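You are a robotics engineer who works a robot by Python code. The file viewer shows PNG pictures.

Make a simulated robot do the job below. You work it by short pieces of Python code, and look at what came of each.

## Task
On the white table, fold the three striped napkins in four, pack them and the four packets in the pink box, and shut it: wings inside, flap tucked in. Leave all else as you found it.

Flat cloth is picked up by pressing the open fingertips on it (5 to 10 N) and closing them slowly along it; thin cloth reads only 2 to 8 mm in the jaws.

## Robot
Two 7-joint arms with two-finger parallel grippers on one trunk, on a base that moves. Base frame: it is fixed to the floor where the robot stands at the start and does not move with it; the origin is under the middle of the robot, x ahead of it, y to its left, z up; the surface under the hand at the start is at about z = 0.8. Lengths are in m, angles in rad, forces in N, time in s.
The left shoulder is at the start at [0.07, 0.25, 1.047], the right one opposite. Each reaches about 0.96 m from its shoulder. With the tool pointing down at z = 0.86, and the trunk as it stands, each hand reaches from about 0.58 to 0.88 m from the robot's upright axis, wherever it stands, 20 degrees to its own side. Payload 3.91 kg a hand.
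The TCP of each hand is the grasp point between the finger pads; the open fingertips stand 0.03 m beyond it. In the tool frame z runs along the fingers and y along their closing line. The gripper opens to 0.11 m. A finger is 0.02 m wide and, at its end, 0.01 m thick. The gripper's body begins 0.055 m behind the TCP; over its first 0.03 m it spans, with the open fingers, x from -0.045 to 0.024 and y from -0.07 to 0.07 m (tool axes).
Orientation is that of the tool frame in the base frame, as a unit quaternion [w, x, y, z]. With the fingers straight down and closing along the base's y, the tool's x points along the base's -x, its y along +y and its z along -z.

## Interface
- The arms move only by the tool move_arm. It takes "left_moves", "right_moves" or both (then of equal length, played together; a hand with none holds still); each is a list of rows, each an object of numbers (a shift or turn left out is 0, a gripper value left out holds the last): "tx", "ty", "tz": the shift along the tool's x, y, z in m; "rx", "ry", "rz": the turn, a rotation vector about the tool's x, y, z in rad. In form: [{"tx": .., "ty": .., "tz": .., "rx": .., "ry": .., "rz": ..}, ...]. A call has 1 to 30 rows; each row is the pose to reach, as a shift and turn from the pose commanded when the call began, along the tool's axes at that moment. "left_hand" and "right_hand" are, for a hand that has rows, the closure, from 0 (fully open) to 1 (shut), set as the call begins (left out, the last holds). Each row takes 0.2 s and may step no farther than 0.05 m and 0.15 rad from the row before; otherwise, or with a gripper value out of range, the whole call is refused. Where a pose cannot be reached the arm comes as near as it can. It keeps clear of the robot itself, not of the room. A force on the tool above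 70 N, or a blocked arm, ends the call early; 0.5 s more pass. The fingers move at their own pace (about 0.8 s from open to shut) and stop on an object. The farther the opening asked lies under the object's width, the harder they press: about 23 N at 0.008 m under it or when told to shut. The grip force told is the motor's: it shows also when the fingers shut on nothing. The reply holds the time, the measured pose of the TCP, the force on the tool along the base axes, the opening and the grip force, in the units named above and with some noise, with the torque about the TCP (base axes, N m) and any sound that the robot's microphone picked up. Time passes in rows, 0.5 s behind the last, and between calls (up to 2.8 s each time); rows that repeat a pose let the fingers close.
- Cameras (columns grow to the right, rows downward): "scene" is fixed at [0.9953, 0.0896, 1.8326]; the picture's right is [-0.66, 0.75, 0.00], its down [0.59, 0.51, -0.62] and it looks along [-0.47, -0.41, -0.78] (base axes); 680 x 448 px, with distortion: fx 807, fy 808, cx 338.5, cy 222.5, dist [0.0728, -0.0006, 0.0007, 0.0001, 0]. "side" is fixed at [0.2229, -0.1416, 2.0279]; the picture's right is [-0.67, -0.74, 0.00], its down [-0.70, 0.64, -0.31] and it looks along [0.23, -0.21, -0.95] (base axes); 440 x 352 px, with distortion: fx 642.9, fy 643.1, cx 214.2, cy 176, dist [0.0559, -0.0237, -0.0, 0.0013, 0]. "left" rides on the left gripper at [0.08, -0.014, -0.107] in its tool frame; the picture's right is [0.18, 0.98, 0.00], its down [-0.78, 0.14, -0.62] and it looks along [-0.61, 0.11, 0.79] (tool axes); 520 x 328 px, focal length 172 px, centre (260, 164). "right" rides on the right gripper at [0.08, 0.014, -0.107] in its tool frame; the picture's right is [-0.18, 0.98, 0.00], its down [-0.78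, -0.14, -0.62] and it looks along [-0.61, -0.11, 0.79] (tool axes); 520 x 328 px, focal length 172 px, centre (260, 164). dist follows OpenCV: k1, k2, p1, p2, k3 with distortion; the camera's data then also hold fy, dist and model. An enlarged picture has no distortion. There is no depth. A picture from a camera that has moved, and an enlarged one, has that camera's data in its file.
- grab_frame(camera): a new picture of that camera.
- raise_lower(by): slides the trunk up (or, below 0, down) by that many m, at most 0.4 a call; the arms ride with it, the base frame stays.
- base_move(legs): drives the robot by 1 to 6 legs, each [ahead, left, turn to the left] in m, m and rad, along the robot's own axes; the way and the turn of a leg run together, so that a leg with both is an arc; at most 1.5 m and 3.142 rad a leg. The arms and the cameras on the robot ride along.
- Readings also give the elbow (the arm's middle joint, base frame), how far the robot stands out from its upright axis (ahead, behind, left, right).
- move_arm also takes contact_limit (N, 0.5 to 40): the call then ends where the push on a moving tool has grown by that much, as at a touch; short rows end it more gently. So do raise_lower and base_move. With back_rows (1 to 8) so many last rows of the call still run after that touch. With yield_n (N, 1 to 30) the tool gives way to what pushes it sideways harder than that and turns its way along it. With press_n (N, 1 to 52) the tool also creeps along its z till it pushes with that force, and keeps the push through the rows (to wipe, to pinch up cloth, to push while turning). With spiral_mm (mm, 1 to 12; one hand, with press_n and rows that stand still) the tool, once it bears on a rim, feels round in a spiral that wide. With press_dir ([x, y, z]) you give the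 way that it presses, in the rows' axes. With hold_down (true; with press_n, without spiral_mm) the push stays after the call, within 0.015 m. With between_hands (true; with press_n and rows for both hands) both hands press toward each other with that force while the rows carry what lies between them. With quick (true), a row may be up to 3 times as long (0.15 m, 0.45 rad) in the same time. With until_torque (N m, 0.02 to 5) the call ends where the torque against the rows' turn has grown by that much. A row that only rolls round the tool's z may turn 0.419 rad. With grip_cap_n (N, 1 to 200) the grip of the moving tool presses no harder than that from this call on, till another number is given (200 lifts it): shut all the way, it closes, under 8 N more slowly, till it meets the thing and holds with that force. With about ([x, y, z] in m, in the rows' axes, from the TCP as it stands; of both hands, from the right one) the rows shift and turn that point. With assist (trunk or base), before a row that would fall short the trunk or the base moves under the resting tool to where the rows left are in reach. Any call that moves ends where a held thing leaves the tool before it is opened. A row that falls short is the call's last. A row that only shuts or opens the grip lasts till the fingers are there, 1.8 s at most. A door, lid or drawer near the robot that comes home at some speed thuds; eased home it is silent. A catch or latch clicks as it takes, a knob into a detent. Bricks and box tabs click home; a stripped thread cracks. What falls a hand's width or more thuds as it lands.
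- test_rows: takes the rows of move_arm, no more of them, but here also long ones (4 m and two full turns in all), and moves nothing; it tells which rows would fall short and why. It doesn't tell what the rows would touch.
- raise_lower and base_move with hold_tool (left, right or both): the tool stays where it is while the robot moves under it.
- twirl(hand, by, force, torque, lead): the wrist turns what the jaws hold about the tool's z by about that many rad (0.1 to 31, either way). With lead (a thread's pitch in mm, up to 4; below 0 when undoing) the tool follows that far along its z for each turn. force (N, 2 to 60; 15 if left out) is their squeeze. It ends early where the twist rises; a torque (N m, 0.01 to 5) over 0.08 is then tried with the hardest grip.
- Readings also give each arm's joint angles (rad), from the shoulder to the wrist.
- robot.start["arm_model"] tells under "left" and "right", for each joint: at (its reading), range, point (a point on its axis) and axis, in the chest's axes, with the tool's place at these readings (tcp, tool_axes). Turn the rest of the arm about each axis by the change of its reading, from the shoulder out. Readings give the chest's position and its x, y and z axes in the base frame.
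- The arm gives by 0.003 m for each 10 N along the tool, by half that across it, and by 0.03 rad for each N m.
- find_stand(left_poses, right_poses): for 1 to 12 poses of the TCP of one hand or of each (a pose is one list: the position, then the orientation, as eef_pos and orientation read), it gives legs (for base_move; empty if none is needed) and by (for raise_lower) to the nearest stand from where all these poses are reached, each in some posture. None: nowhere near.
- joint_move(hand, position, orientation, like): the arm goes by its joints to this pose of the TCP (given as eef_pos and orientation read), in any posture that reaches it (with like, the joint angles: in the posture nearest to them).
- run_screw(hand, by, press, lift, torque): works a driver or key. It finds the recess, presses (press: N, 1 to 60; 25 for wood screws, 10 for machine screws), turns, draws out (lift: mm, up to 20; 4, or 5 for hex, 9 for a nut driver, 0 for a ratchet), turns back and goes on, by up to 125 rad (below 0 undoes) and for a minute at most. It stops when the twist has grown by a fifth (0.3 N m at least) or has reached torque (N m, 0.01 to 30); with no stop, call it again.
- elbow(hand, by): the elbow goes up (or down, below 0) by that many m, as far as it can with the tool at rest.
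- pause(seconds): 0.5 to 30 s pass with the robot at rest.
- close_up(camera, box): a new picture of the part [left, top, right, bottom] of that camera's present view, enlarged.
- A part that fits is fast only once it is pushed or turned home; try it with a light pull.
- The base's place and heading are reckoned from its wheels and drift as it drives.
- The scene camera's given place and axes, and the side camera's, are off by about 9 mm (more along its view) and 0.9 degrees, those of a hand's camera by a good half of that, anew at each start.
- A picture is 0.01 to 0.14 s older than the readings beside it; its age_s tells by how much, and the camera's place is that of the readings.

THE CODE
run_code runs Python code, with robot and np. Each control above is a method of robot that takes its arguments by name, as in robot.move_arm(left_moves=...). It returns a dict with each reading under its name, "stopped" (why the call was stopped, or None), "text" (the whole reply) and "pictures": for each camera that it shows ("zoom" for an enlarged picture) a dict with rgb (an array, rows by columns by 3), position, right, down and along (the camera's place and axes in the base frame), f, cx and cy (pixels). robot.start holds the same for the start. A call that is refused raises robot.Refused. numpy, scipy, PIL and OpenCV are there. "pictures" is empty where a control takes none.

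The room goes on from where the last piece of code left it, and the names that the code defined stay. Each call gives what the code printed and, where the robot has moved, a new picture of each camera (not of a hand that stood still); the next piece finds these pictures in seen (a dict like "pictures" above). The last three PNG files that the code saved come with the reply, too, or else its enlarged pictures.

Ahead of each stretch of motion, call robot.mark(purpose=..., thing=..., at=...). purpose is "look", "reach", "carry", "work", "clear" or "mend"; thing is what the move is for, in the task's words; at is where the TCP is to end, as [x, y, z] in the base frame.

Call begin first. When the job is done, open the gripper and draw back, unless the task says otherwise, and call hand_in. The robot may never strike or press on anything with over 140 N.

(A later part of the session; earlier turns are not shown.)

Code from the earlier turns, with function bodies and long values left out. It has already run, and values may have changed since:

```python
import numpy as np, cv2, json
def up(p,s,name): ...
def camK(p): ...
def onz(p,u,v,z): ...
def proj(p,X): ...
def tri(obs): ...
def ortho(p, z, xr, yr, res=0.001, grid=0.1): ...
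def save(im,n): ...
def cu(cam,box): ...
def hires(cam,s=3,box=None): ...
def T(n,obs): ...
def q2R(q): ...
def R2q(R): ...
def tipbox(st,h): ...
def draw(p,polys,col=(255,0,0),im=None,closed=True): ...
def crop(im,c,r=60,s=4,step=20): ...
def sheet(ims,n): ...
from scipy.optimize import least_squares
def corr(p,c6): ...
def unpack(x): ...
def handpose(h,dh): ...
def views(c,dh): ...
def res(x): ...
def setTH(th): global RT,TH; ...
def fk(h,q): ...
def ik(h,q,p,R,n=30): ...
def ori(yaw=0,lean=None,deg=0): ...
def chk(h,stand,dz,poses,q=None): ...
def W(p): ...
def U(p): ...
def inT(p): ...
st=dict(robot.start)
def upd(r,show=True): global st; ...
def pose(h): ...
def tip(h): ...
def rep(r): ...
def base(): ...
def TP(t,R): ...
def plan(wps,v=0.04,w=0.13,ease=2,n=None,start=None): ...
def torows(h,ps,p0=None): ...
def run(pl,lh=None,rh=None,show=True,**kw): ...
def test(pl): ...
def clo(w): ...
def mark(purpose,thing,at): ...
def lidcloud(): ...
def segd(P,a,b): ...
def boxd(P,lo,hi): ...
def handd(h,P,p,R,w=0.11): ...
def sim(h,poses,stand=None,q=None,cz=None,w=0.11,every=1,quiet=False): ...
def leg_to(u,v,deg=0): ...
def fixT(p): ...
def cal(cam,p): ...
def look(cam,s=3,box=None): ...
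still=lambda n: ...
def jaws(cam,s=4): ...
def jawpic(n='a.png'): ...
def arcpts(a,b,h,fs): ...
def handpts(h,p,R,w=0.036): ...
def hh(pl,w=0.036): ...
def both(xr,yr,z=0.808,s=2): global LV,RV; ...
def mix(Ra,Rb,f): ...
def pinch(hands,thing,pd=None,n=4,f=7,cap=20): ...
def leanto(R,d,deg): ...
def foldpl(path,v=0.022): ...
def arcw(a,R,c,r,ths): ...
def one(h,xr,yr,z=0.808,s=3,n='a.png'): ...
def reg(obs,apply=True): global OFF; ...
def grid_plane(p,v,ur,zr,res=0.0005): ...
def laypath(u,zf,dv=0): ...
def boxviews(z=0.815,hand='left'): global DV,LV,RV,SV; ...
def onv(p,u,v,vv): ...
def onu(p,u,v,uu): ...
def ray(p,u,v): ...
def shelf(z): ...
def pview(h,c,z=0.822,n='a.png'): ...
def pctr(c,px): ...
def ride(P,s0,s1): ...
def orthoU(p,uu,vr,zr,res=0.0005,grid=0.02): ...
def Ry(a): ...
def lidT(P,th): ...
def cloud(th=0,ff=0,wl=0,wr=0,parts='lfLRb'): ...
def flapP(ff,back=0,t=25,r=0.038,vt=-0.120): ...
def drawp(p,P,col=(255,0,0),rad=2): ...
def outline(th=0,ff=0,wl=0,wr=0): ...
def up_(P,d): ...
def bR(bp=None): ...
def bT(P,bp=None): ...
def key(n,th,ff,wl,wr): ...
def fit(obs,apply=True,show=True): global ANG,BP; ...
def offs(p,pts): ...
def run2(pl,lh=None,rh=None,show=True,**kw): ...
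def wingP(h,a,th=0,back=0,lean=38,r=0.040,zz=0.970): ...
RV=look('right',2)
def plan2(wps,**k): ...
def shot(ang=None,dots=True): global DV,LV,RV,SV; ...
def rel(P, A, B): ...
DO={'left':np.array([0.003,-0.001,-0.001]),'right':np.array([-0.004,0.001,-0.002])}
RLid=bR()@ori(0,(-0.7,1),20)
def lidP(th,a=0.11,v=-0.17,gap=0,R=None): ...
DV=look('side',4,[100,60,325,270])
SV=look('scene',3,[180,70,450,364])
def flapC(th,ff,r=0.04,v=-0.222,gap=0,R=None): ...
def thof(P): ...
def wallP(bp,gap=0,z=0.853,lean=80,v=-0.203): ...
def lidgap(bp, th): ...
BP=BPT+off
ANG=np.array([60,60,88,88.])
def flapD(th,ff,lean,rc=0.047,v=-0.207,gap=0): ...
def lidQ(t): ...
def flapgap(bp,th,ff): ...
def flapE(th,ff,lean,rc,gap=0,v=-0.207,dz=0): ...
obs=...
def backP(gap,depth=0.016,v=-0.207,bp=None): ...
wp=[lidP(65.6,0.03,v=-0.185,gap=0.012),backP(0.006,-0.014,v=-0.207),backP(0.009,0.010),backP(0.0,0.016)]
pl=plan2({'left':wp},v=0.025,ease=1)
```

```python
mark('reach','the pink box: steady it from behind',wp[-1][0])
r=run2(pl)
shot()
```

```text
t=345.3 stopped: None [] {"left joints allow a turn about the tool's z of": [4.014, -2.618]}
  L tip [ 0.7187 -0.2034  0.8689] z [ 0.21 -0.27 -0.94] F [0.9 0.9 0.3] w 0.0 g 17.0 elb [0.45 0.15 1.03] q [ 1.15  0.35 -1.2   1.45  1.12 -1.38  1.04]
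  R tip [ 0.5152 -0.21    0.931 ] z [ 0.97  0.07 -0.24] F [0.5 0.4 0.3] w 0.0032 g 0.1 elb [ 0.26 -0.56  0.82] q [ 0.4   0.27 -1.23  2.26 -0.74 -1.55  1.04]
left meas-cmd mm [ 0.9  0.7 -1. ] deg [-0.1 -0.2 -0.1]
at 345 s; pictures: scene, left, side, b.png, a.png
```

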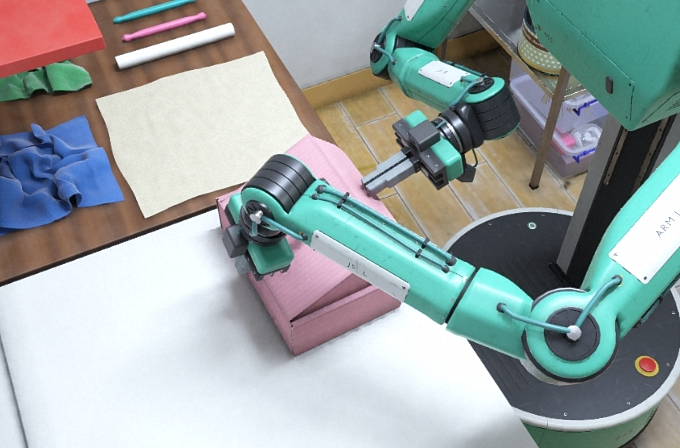

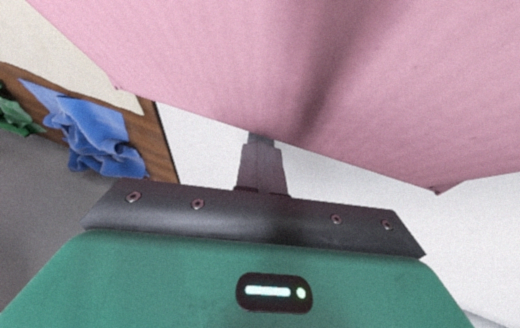

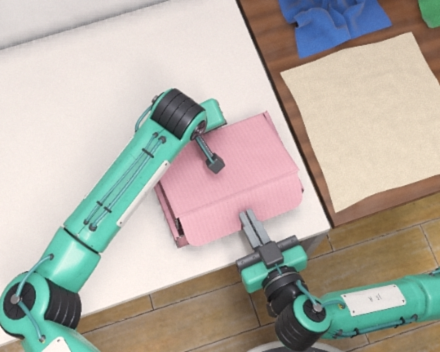

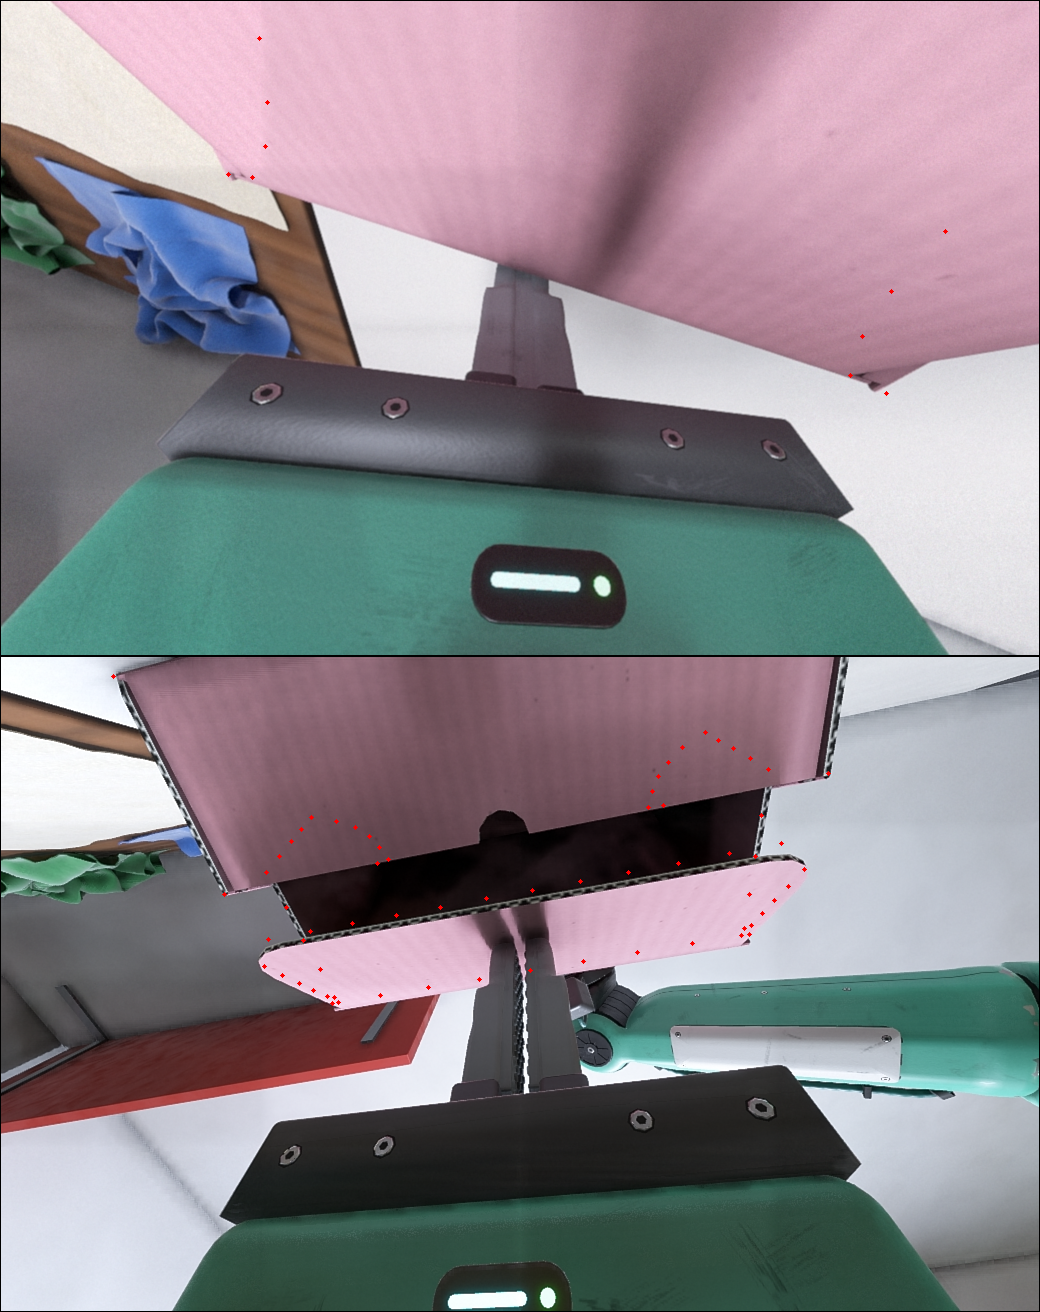

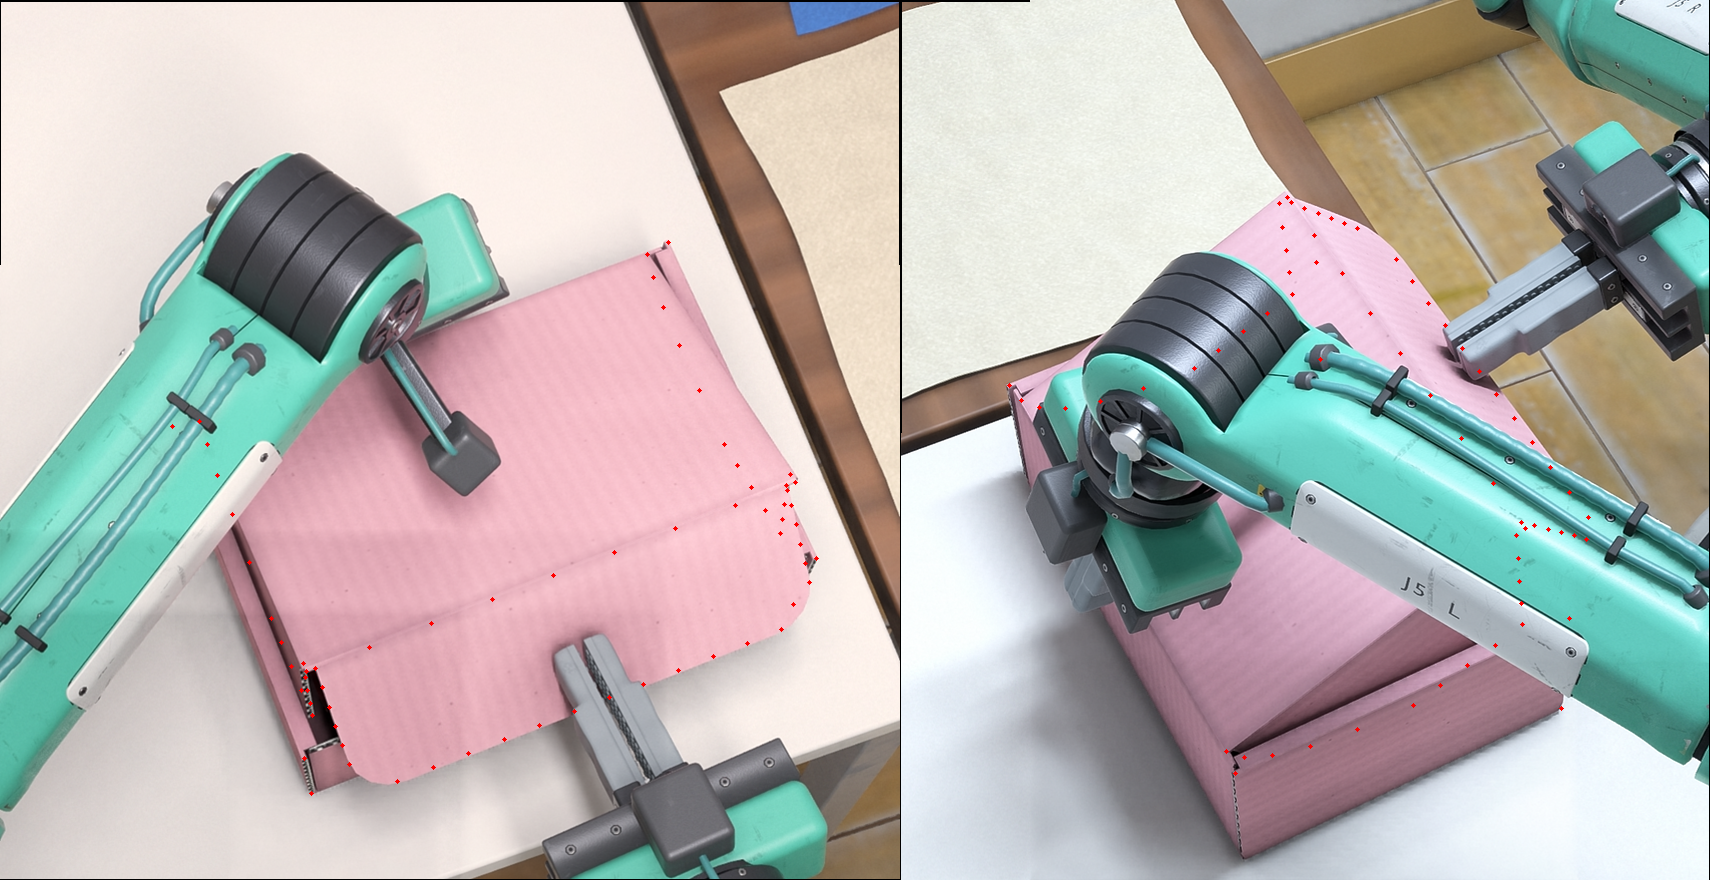

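```python
def rvfit(p,pts,tipline,x0=None):
    def f(x):
        e=[]
        for n,u,v in pts: e+=list(proj(p,bT(key(n,x[3],x[4],88,88))+x[:3])[0]-(u,v))
        A=proj(p,bT(key('fL',x[3],x[4],88,88))+x[:3])[0];B=proj(p,bT(key('fR',x[3],x[4],88,88))+x[:3])[0]; d=(B-A)/np.linalg.norm(B-A)
        for u,v in tipline: e.append(np.cross(d,np.array([u,v])-A))
        return np.r_[e,(x[:3]-DO['right'])*300]
    s=least_squares(f,np.r_[DO['right'],ANG[:2]],x_scale=[.001]*3+[1,1]); print('off',s.x[:3].round(4),'th,ff',s.x[3:].round(1),'res',s.fun.round(1),'tip',key('fL',*s.x[3:],88,88).round(4)); return s.x
Z=look('right',4,[100,60,420,200]); save(Z['rgb'],'a.png')
x=rvfit(RV,[('FRt',227,895-656),('FLt',829,777-656),('lidR',336,1009-656),('lidL',748,943-656),('FRb',117,675-656)],[(300,941-656),(520,902-656),(770,858-656)])
print(flapgap(BP,*x[3:]))
```

```text
off [-0.0031 -0.0003 -0.0002] th,ff [64.  72.4] res [-0.4  0.3  0.5 -2.1  2.1 -0.  -0.4 -1.6 -1.2  2.8  1.6  0.2 -1.7 -0.   0.2  0.2] tip [ 0.4916 -0.1135  0.9026]
(np.float64(0.005), np.float64(0.0477), np.float64(-0.2083))
at 345 s; pictures: a.png
```

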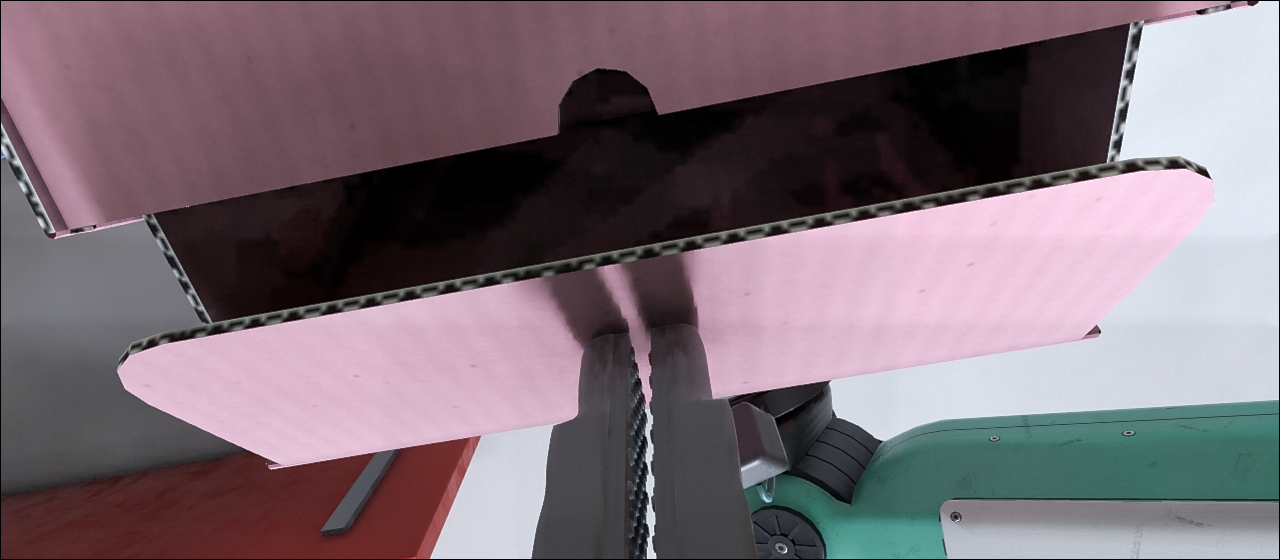

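```python
g,rc,vv=0.003,0.047,-0.208
wp=[flapE(63.5,82,78,rc,g,vv),flapE(63,95,81,rc,g,vv)]
pl=plan2({'right':wp},v=0.012,ease=1)
print(len(pl['right']),[ (p+.03*R[:,2]).round(4) for p,R in pl['right']])
mark('work','the pink box: fold the flap in',wp[-1][0])
r=run2(pl)
shot([63,95,88,88])
```

```text
3 [array([ 0.5195, -0.2095,  0.9285]), array([ 0.5274, -0.2092,  0.9237]), array([ 0.5316, -0.209 ,  0.9218])]
t=346.3 stopped: None [] {"right joints allow a turn about the tool's z of": [2.269, -5.76]}
  L tip [ 0.7191 -0.2036  0.8694] z [ 0.21 -0.27 -0.94] F [ 2.9  0.8 -0.3] w 0.0 g 17.1 elb [0.45 0.15 1.03] q [ 1.15  0.35 -1.2   1.45  1.12 -1.38  1.04]
  R tip [ 0.5301 -0.2094  0.9216] z [ 0.99  0.05 -0.15] F [-0.7  0.9  1.7] w 0.0032 g 0.0 elb [ 0.26 -0.56  0.82] q [ 0.4   0.29 -1.25  2.19 -0.84 -1.48  1.12]
right meas-cmd mm [-1.5 -0.5 -0.3] deg [-0.  -0.2  0.2]
at 346 s; pictures: scene, right, side, b.png, a.png
```

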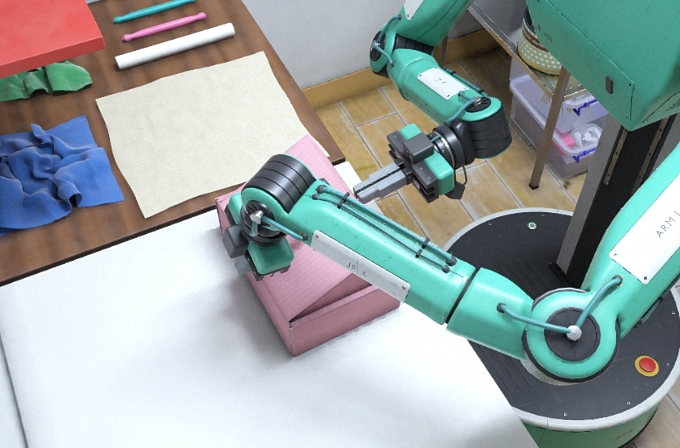

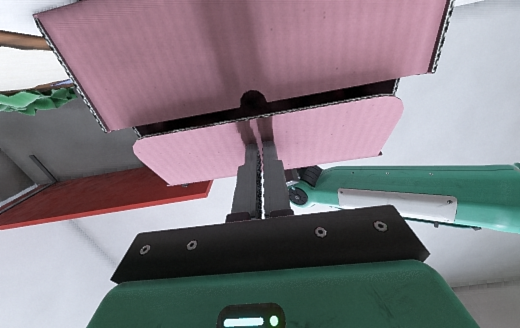

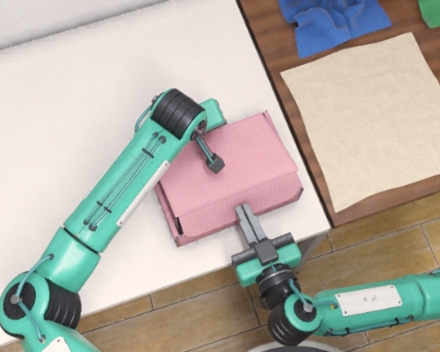

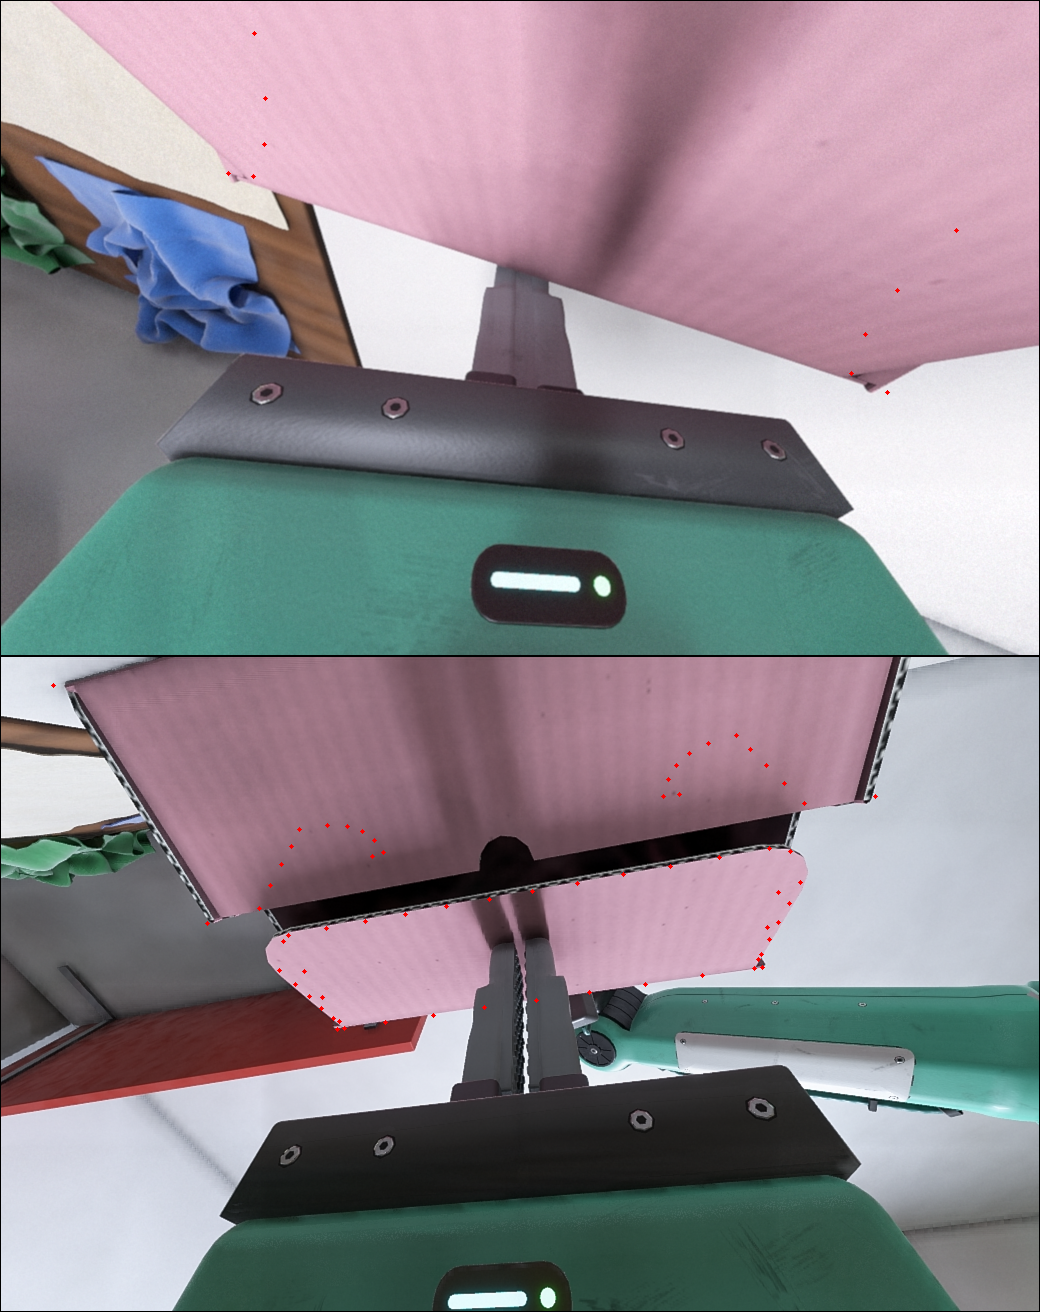

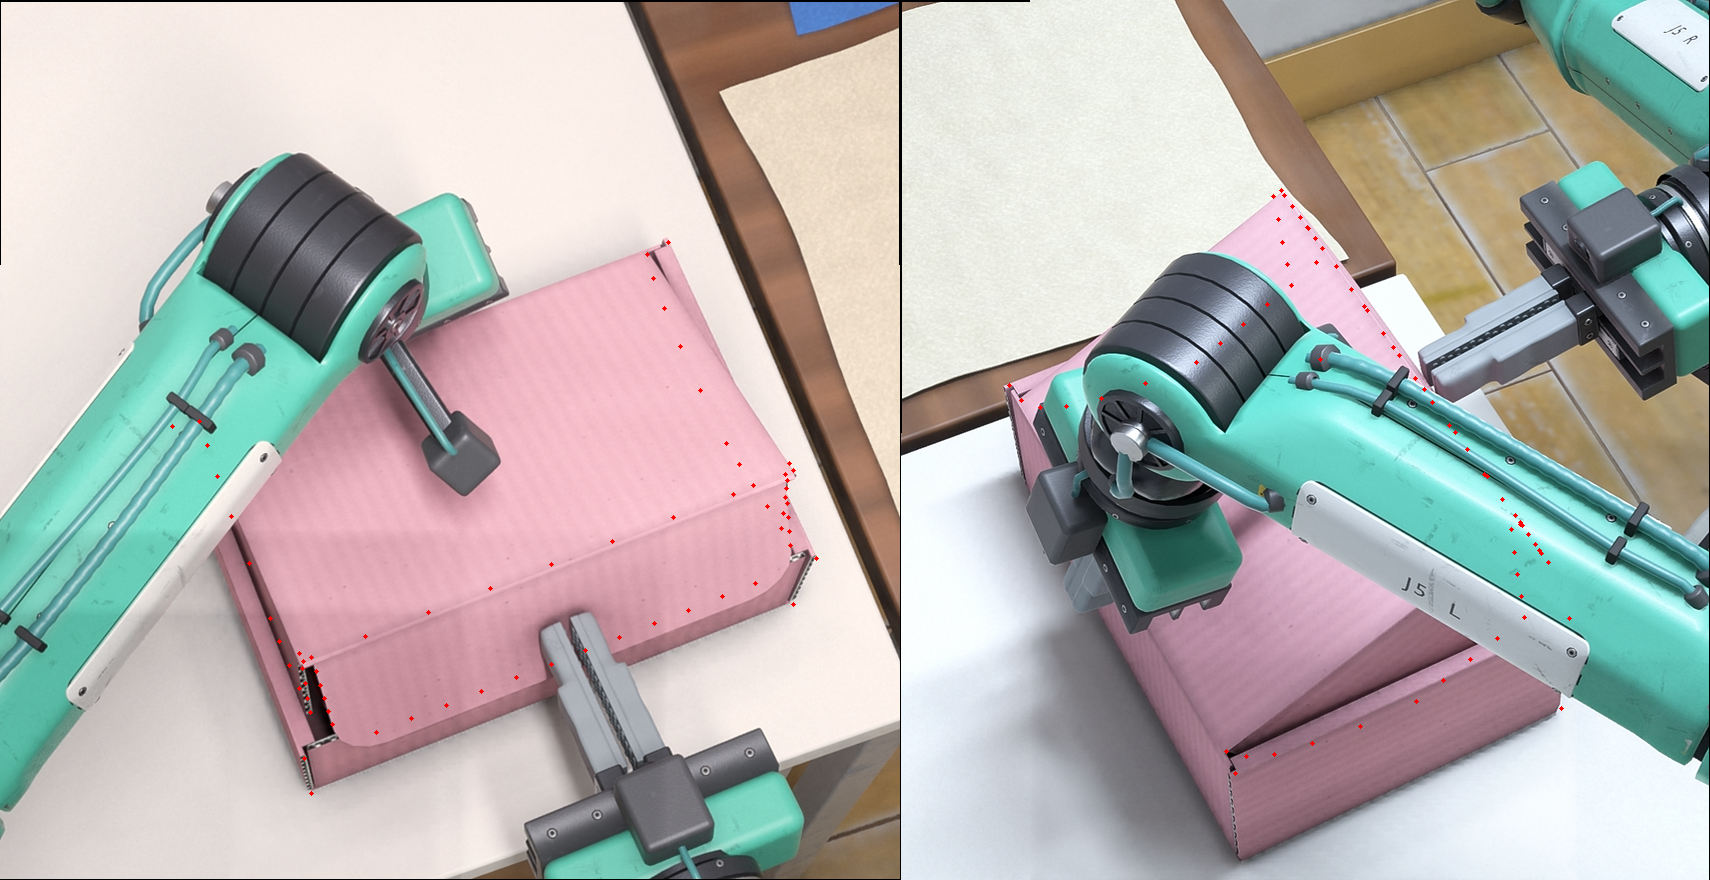

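```python
obs=[(DV,'BRt',666,240),(DV,'lidR',795,474),(DV,'lidL',306,666),(DV,'FLt',302,750),(DV,'FLb',311,787),(DV,'FRt',813,555),(DV,'FRb',794,602),(DV,'wLt',311,713),(DV,'fL',380,745),(DV,'fR',760,596),
(SV,'BLt',332,770),(SV,'BRt',105,387),(SV,'lidR',386,194)]
fit(obs); print(flapgap(BP,*ANG[:2]),key('fL',*ANG))
x=rvfit(RV,[('FRt',215,921-656),('FLt',868,801-656),('lidR',338,1027-656),('lidL',762,966-656),('FRb',66,685-656)],[(310,926-656),(520,888-656),(760,848-656)])
print(flapgap(BP,*x[3:]))
Z=look('right',4,[100,60,450,200]); Z2=look('side',6,[165,160,315,260]); save(Z['rgb'],'a.png'); save(Z2['rgb'],'b.png')
```

```text
box [0.0153 0.0032 2.4089] lid,flap,wl,wr [65.1 88.9 88.3 88. ] res mm [1.  1.2 0.6 1.9 1.3 1.1 0.6 1.  0.8 0.2 1.8 1.3 1.9]
(np.float64(0.0024), np.float64(0.0427), np.float64(-0.208)) [ 0.5078 -0.1135  0.8875]
off [-0.0021  0.0001 -0.0004] th,ff [63.3 95.5] res [-1.6  1.1  1.5 -3.7  1.8 -0.6 -1.3 -2.  -0.4  4.1  1.5  1.2 -2.4  0.3  0.3  0.2] tip [ 0.5155 -0.1135  0.8897]
(np.float64(0.0064), np.float64(0.0473), np.float64(-0.208))
at 346 s; pictures: a.png, b.png
```

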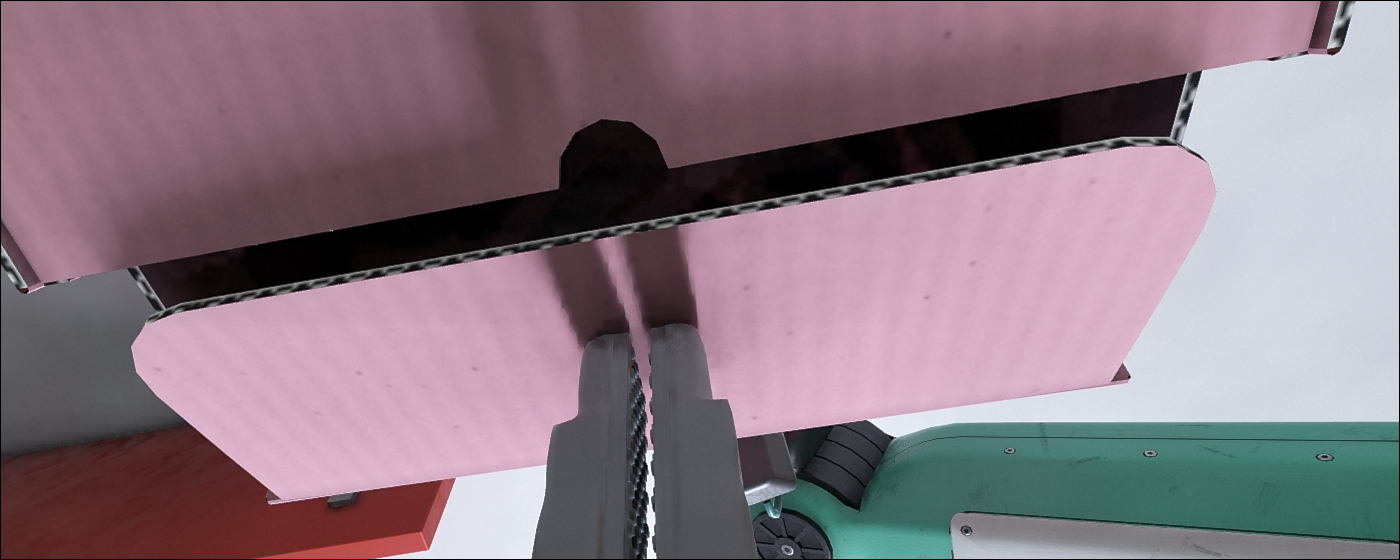

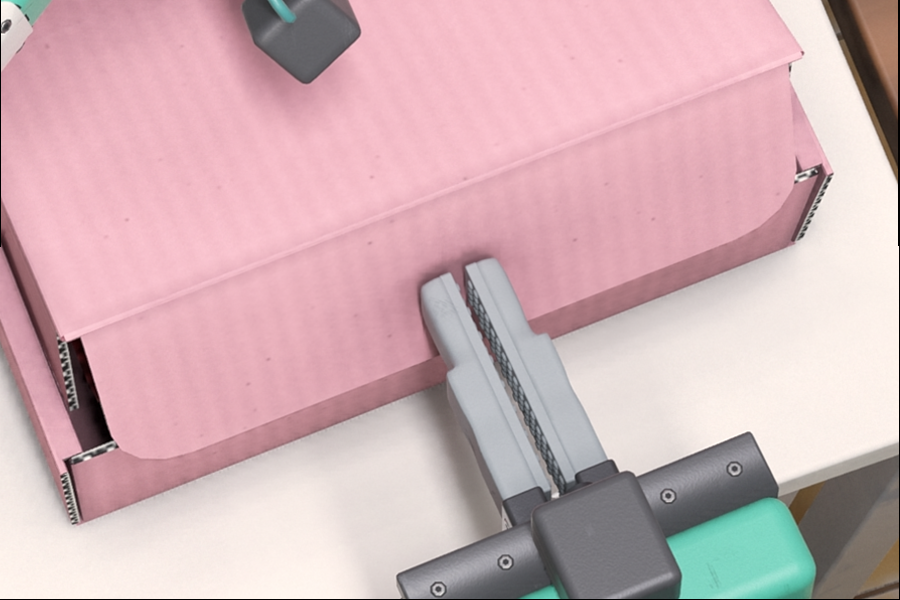

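```python
wp=[flapE(63,104,82,rc,g,vv),flapE(63.2,111,83,rc,g,vv)]
pl=plan2({'right':wp},v=0.01,ease=1)
print(len(pl['right']),[ (p+.03*R[:,2]).round(4) for p,R in pl['right']])
mark('work','the pink box: fold the flap in',wp[-1][0])
r=run2(pl)
shot([64.5,106,88,88])
```

```text
3 [array([ 0.5351, -0.209 ,  0.9207]), array([ 0.5419, -0.209 ,  0.9182]), array([ 0.5452, -0.2088,  0.9169])]
t=347.2 stopped: None [] {"right joints allow a turn about the tool's z of": [2.269, -5.76]}
  L tip [ 0.719  -0.2039  0.8694] z [ 0.21 -0.27 -0.94] F [ 3.9  1.4 -0.3] w 0.0 g 16.9 elb [0.45 0.15 1.03] q [ 1.16  0.35 -1.2   1.45  1.12 -1.38  1.04]
  R tip [ 0.5431 -0.2087  0.9173] z [ 0.99  0.05 -0.12] F [-2.7  0.2  1.9] w 0.0032 g 0.0 elb [ 0.26 -0.57  0.82] q [ 0.42  0.3  -1.25  2.15 -0.86 -1.44  1.17]
right meas-cmd mm [-2.1 -0.2  0.3] deg [ 0.2 -0.1  0.6]
at 347 s; pictures: scene, right, side, b.png, a.png
```

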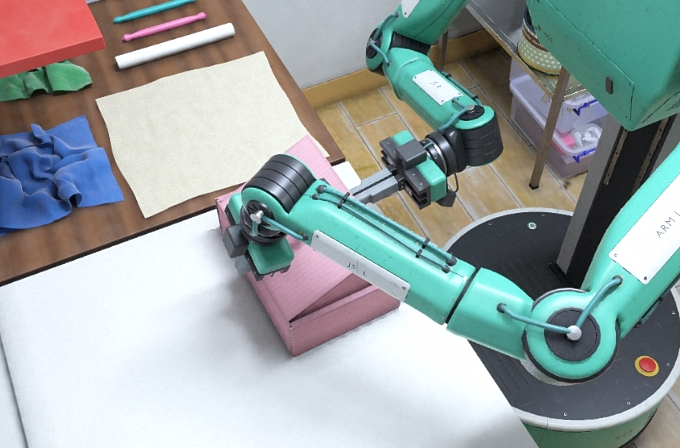

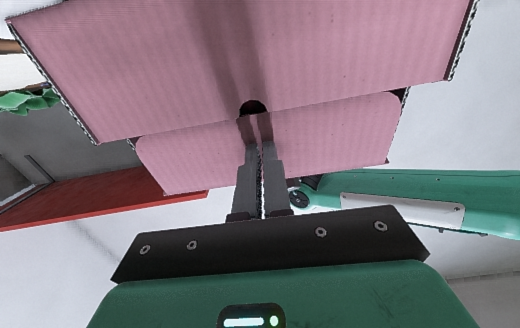

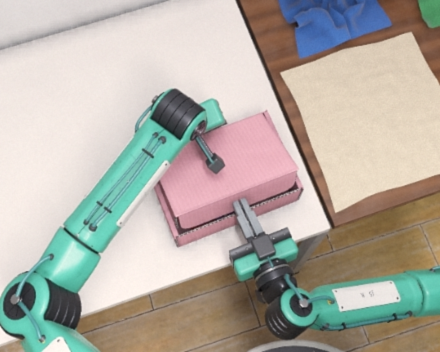

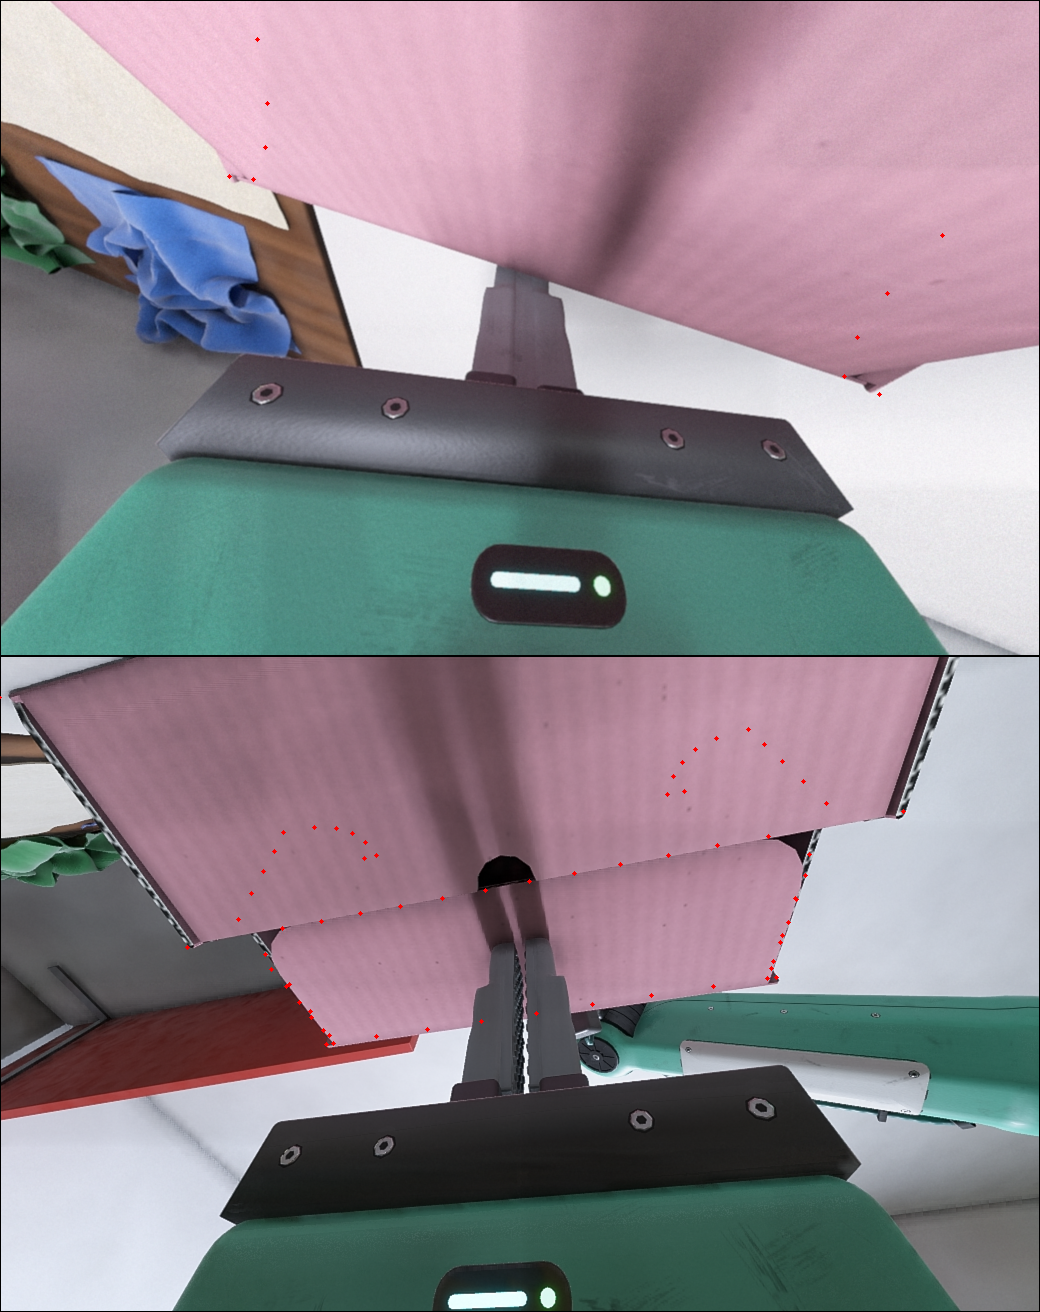

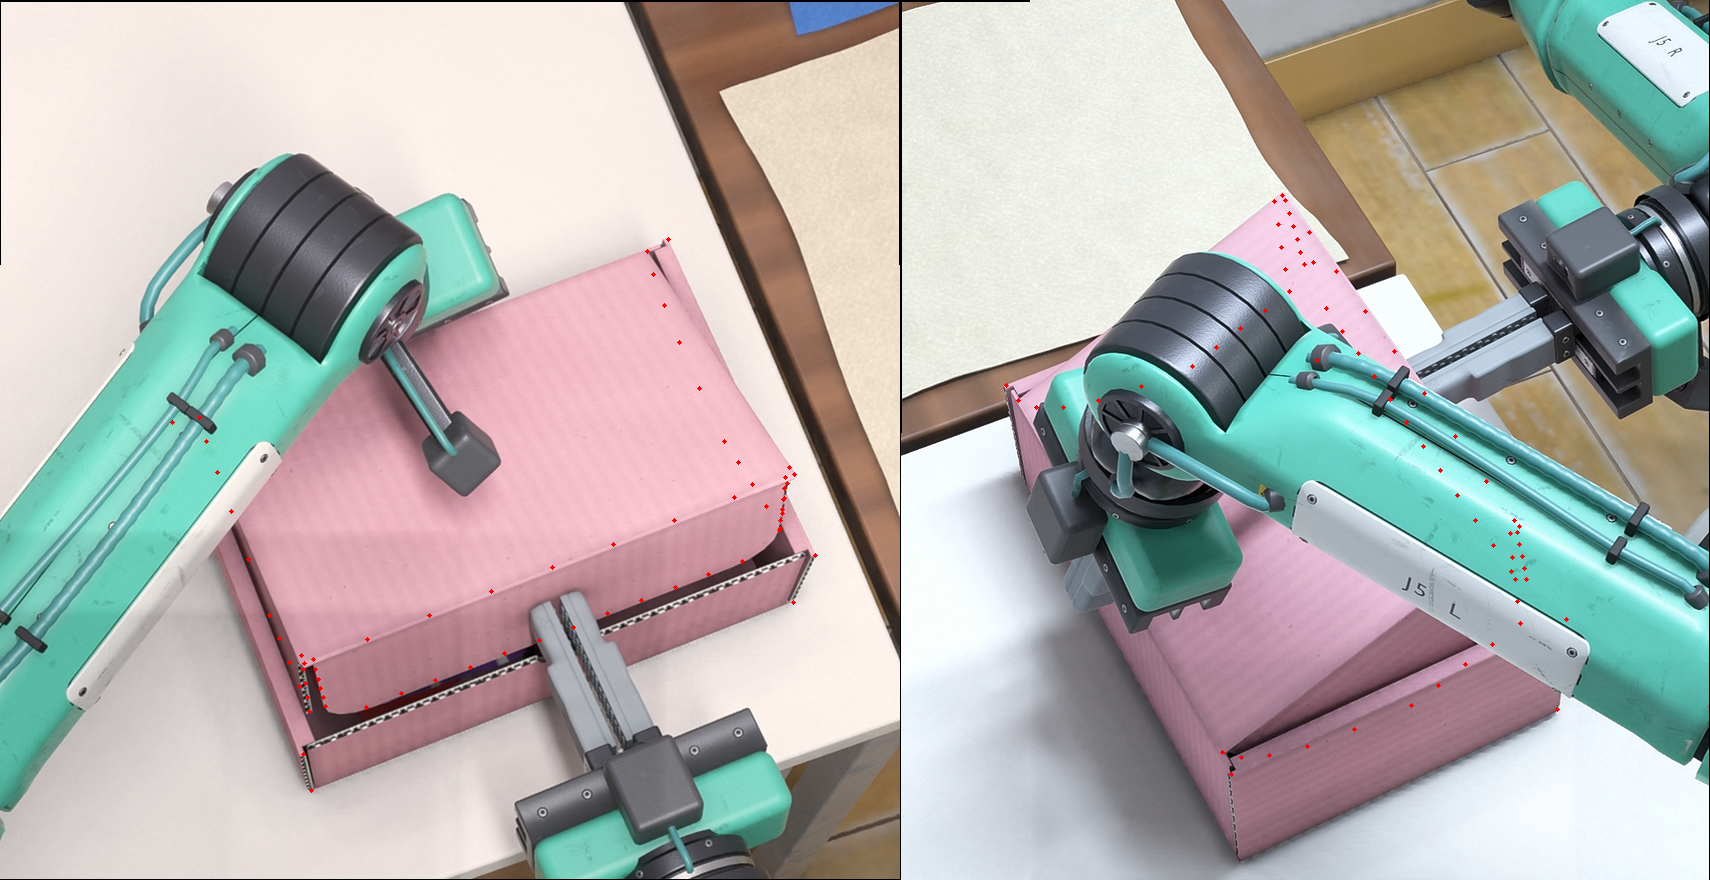

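```python
wp=[flapE(66,111,83,rc,g,vv),flapE(69.5,110,83,rc,g,vv)]
pl=plan2({'right':wp},v=0.008,ease=1)
print(len(pl['right']),[ (p+.03*R[:,2]).round(4) for p,R in pl['right']])
mark('work','the pink box: tuck the flap in',wp[-1][0])
r=run2(pl)
shot([70.5,105,88,88])
```

```text
4 [array([ 0.5448, -0.2088,  0.914 ]), array([ 0.5438, -0.2089,  0.9082]), array([ 0.5427, -0.2089,  0.9024]), array([ 0.5422, -0.2089,  0.8995])]
t=348.3 stopped: None [] {"right joints allow a turn about the tool's z of": [2.269, -5.76]}
  L tip [ 0.7195 -0.2038  0.8695] z [ 0.22 -0.27 -0.94] F [4.8 1.4 0.5] w 0.0 g 16.6 elb [0.45 0.15 1.03] q [ 1.16  0.35 -1.2   1.45  1.12 -1.38  1.04]
  R tip [ 0.5394 -0.209   0.9002] z [ 0.99  0.05 -0.12] F [-4.6  0.5  2.1] w 0.0032 g 0.1 elb [ 0.26 -0.57  0.82] q [ 0.39  0.31 -1.26  2.12 -0.9  -1.42  1.21]
right meas-cmd mm [-2.8 -0.3  0.6] deg [ 0.2 -0.3  0.6]
at 348 s; pictures: scene, right, side, b.png, a.png
```

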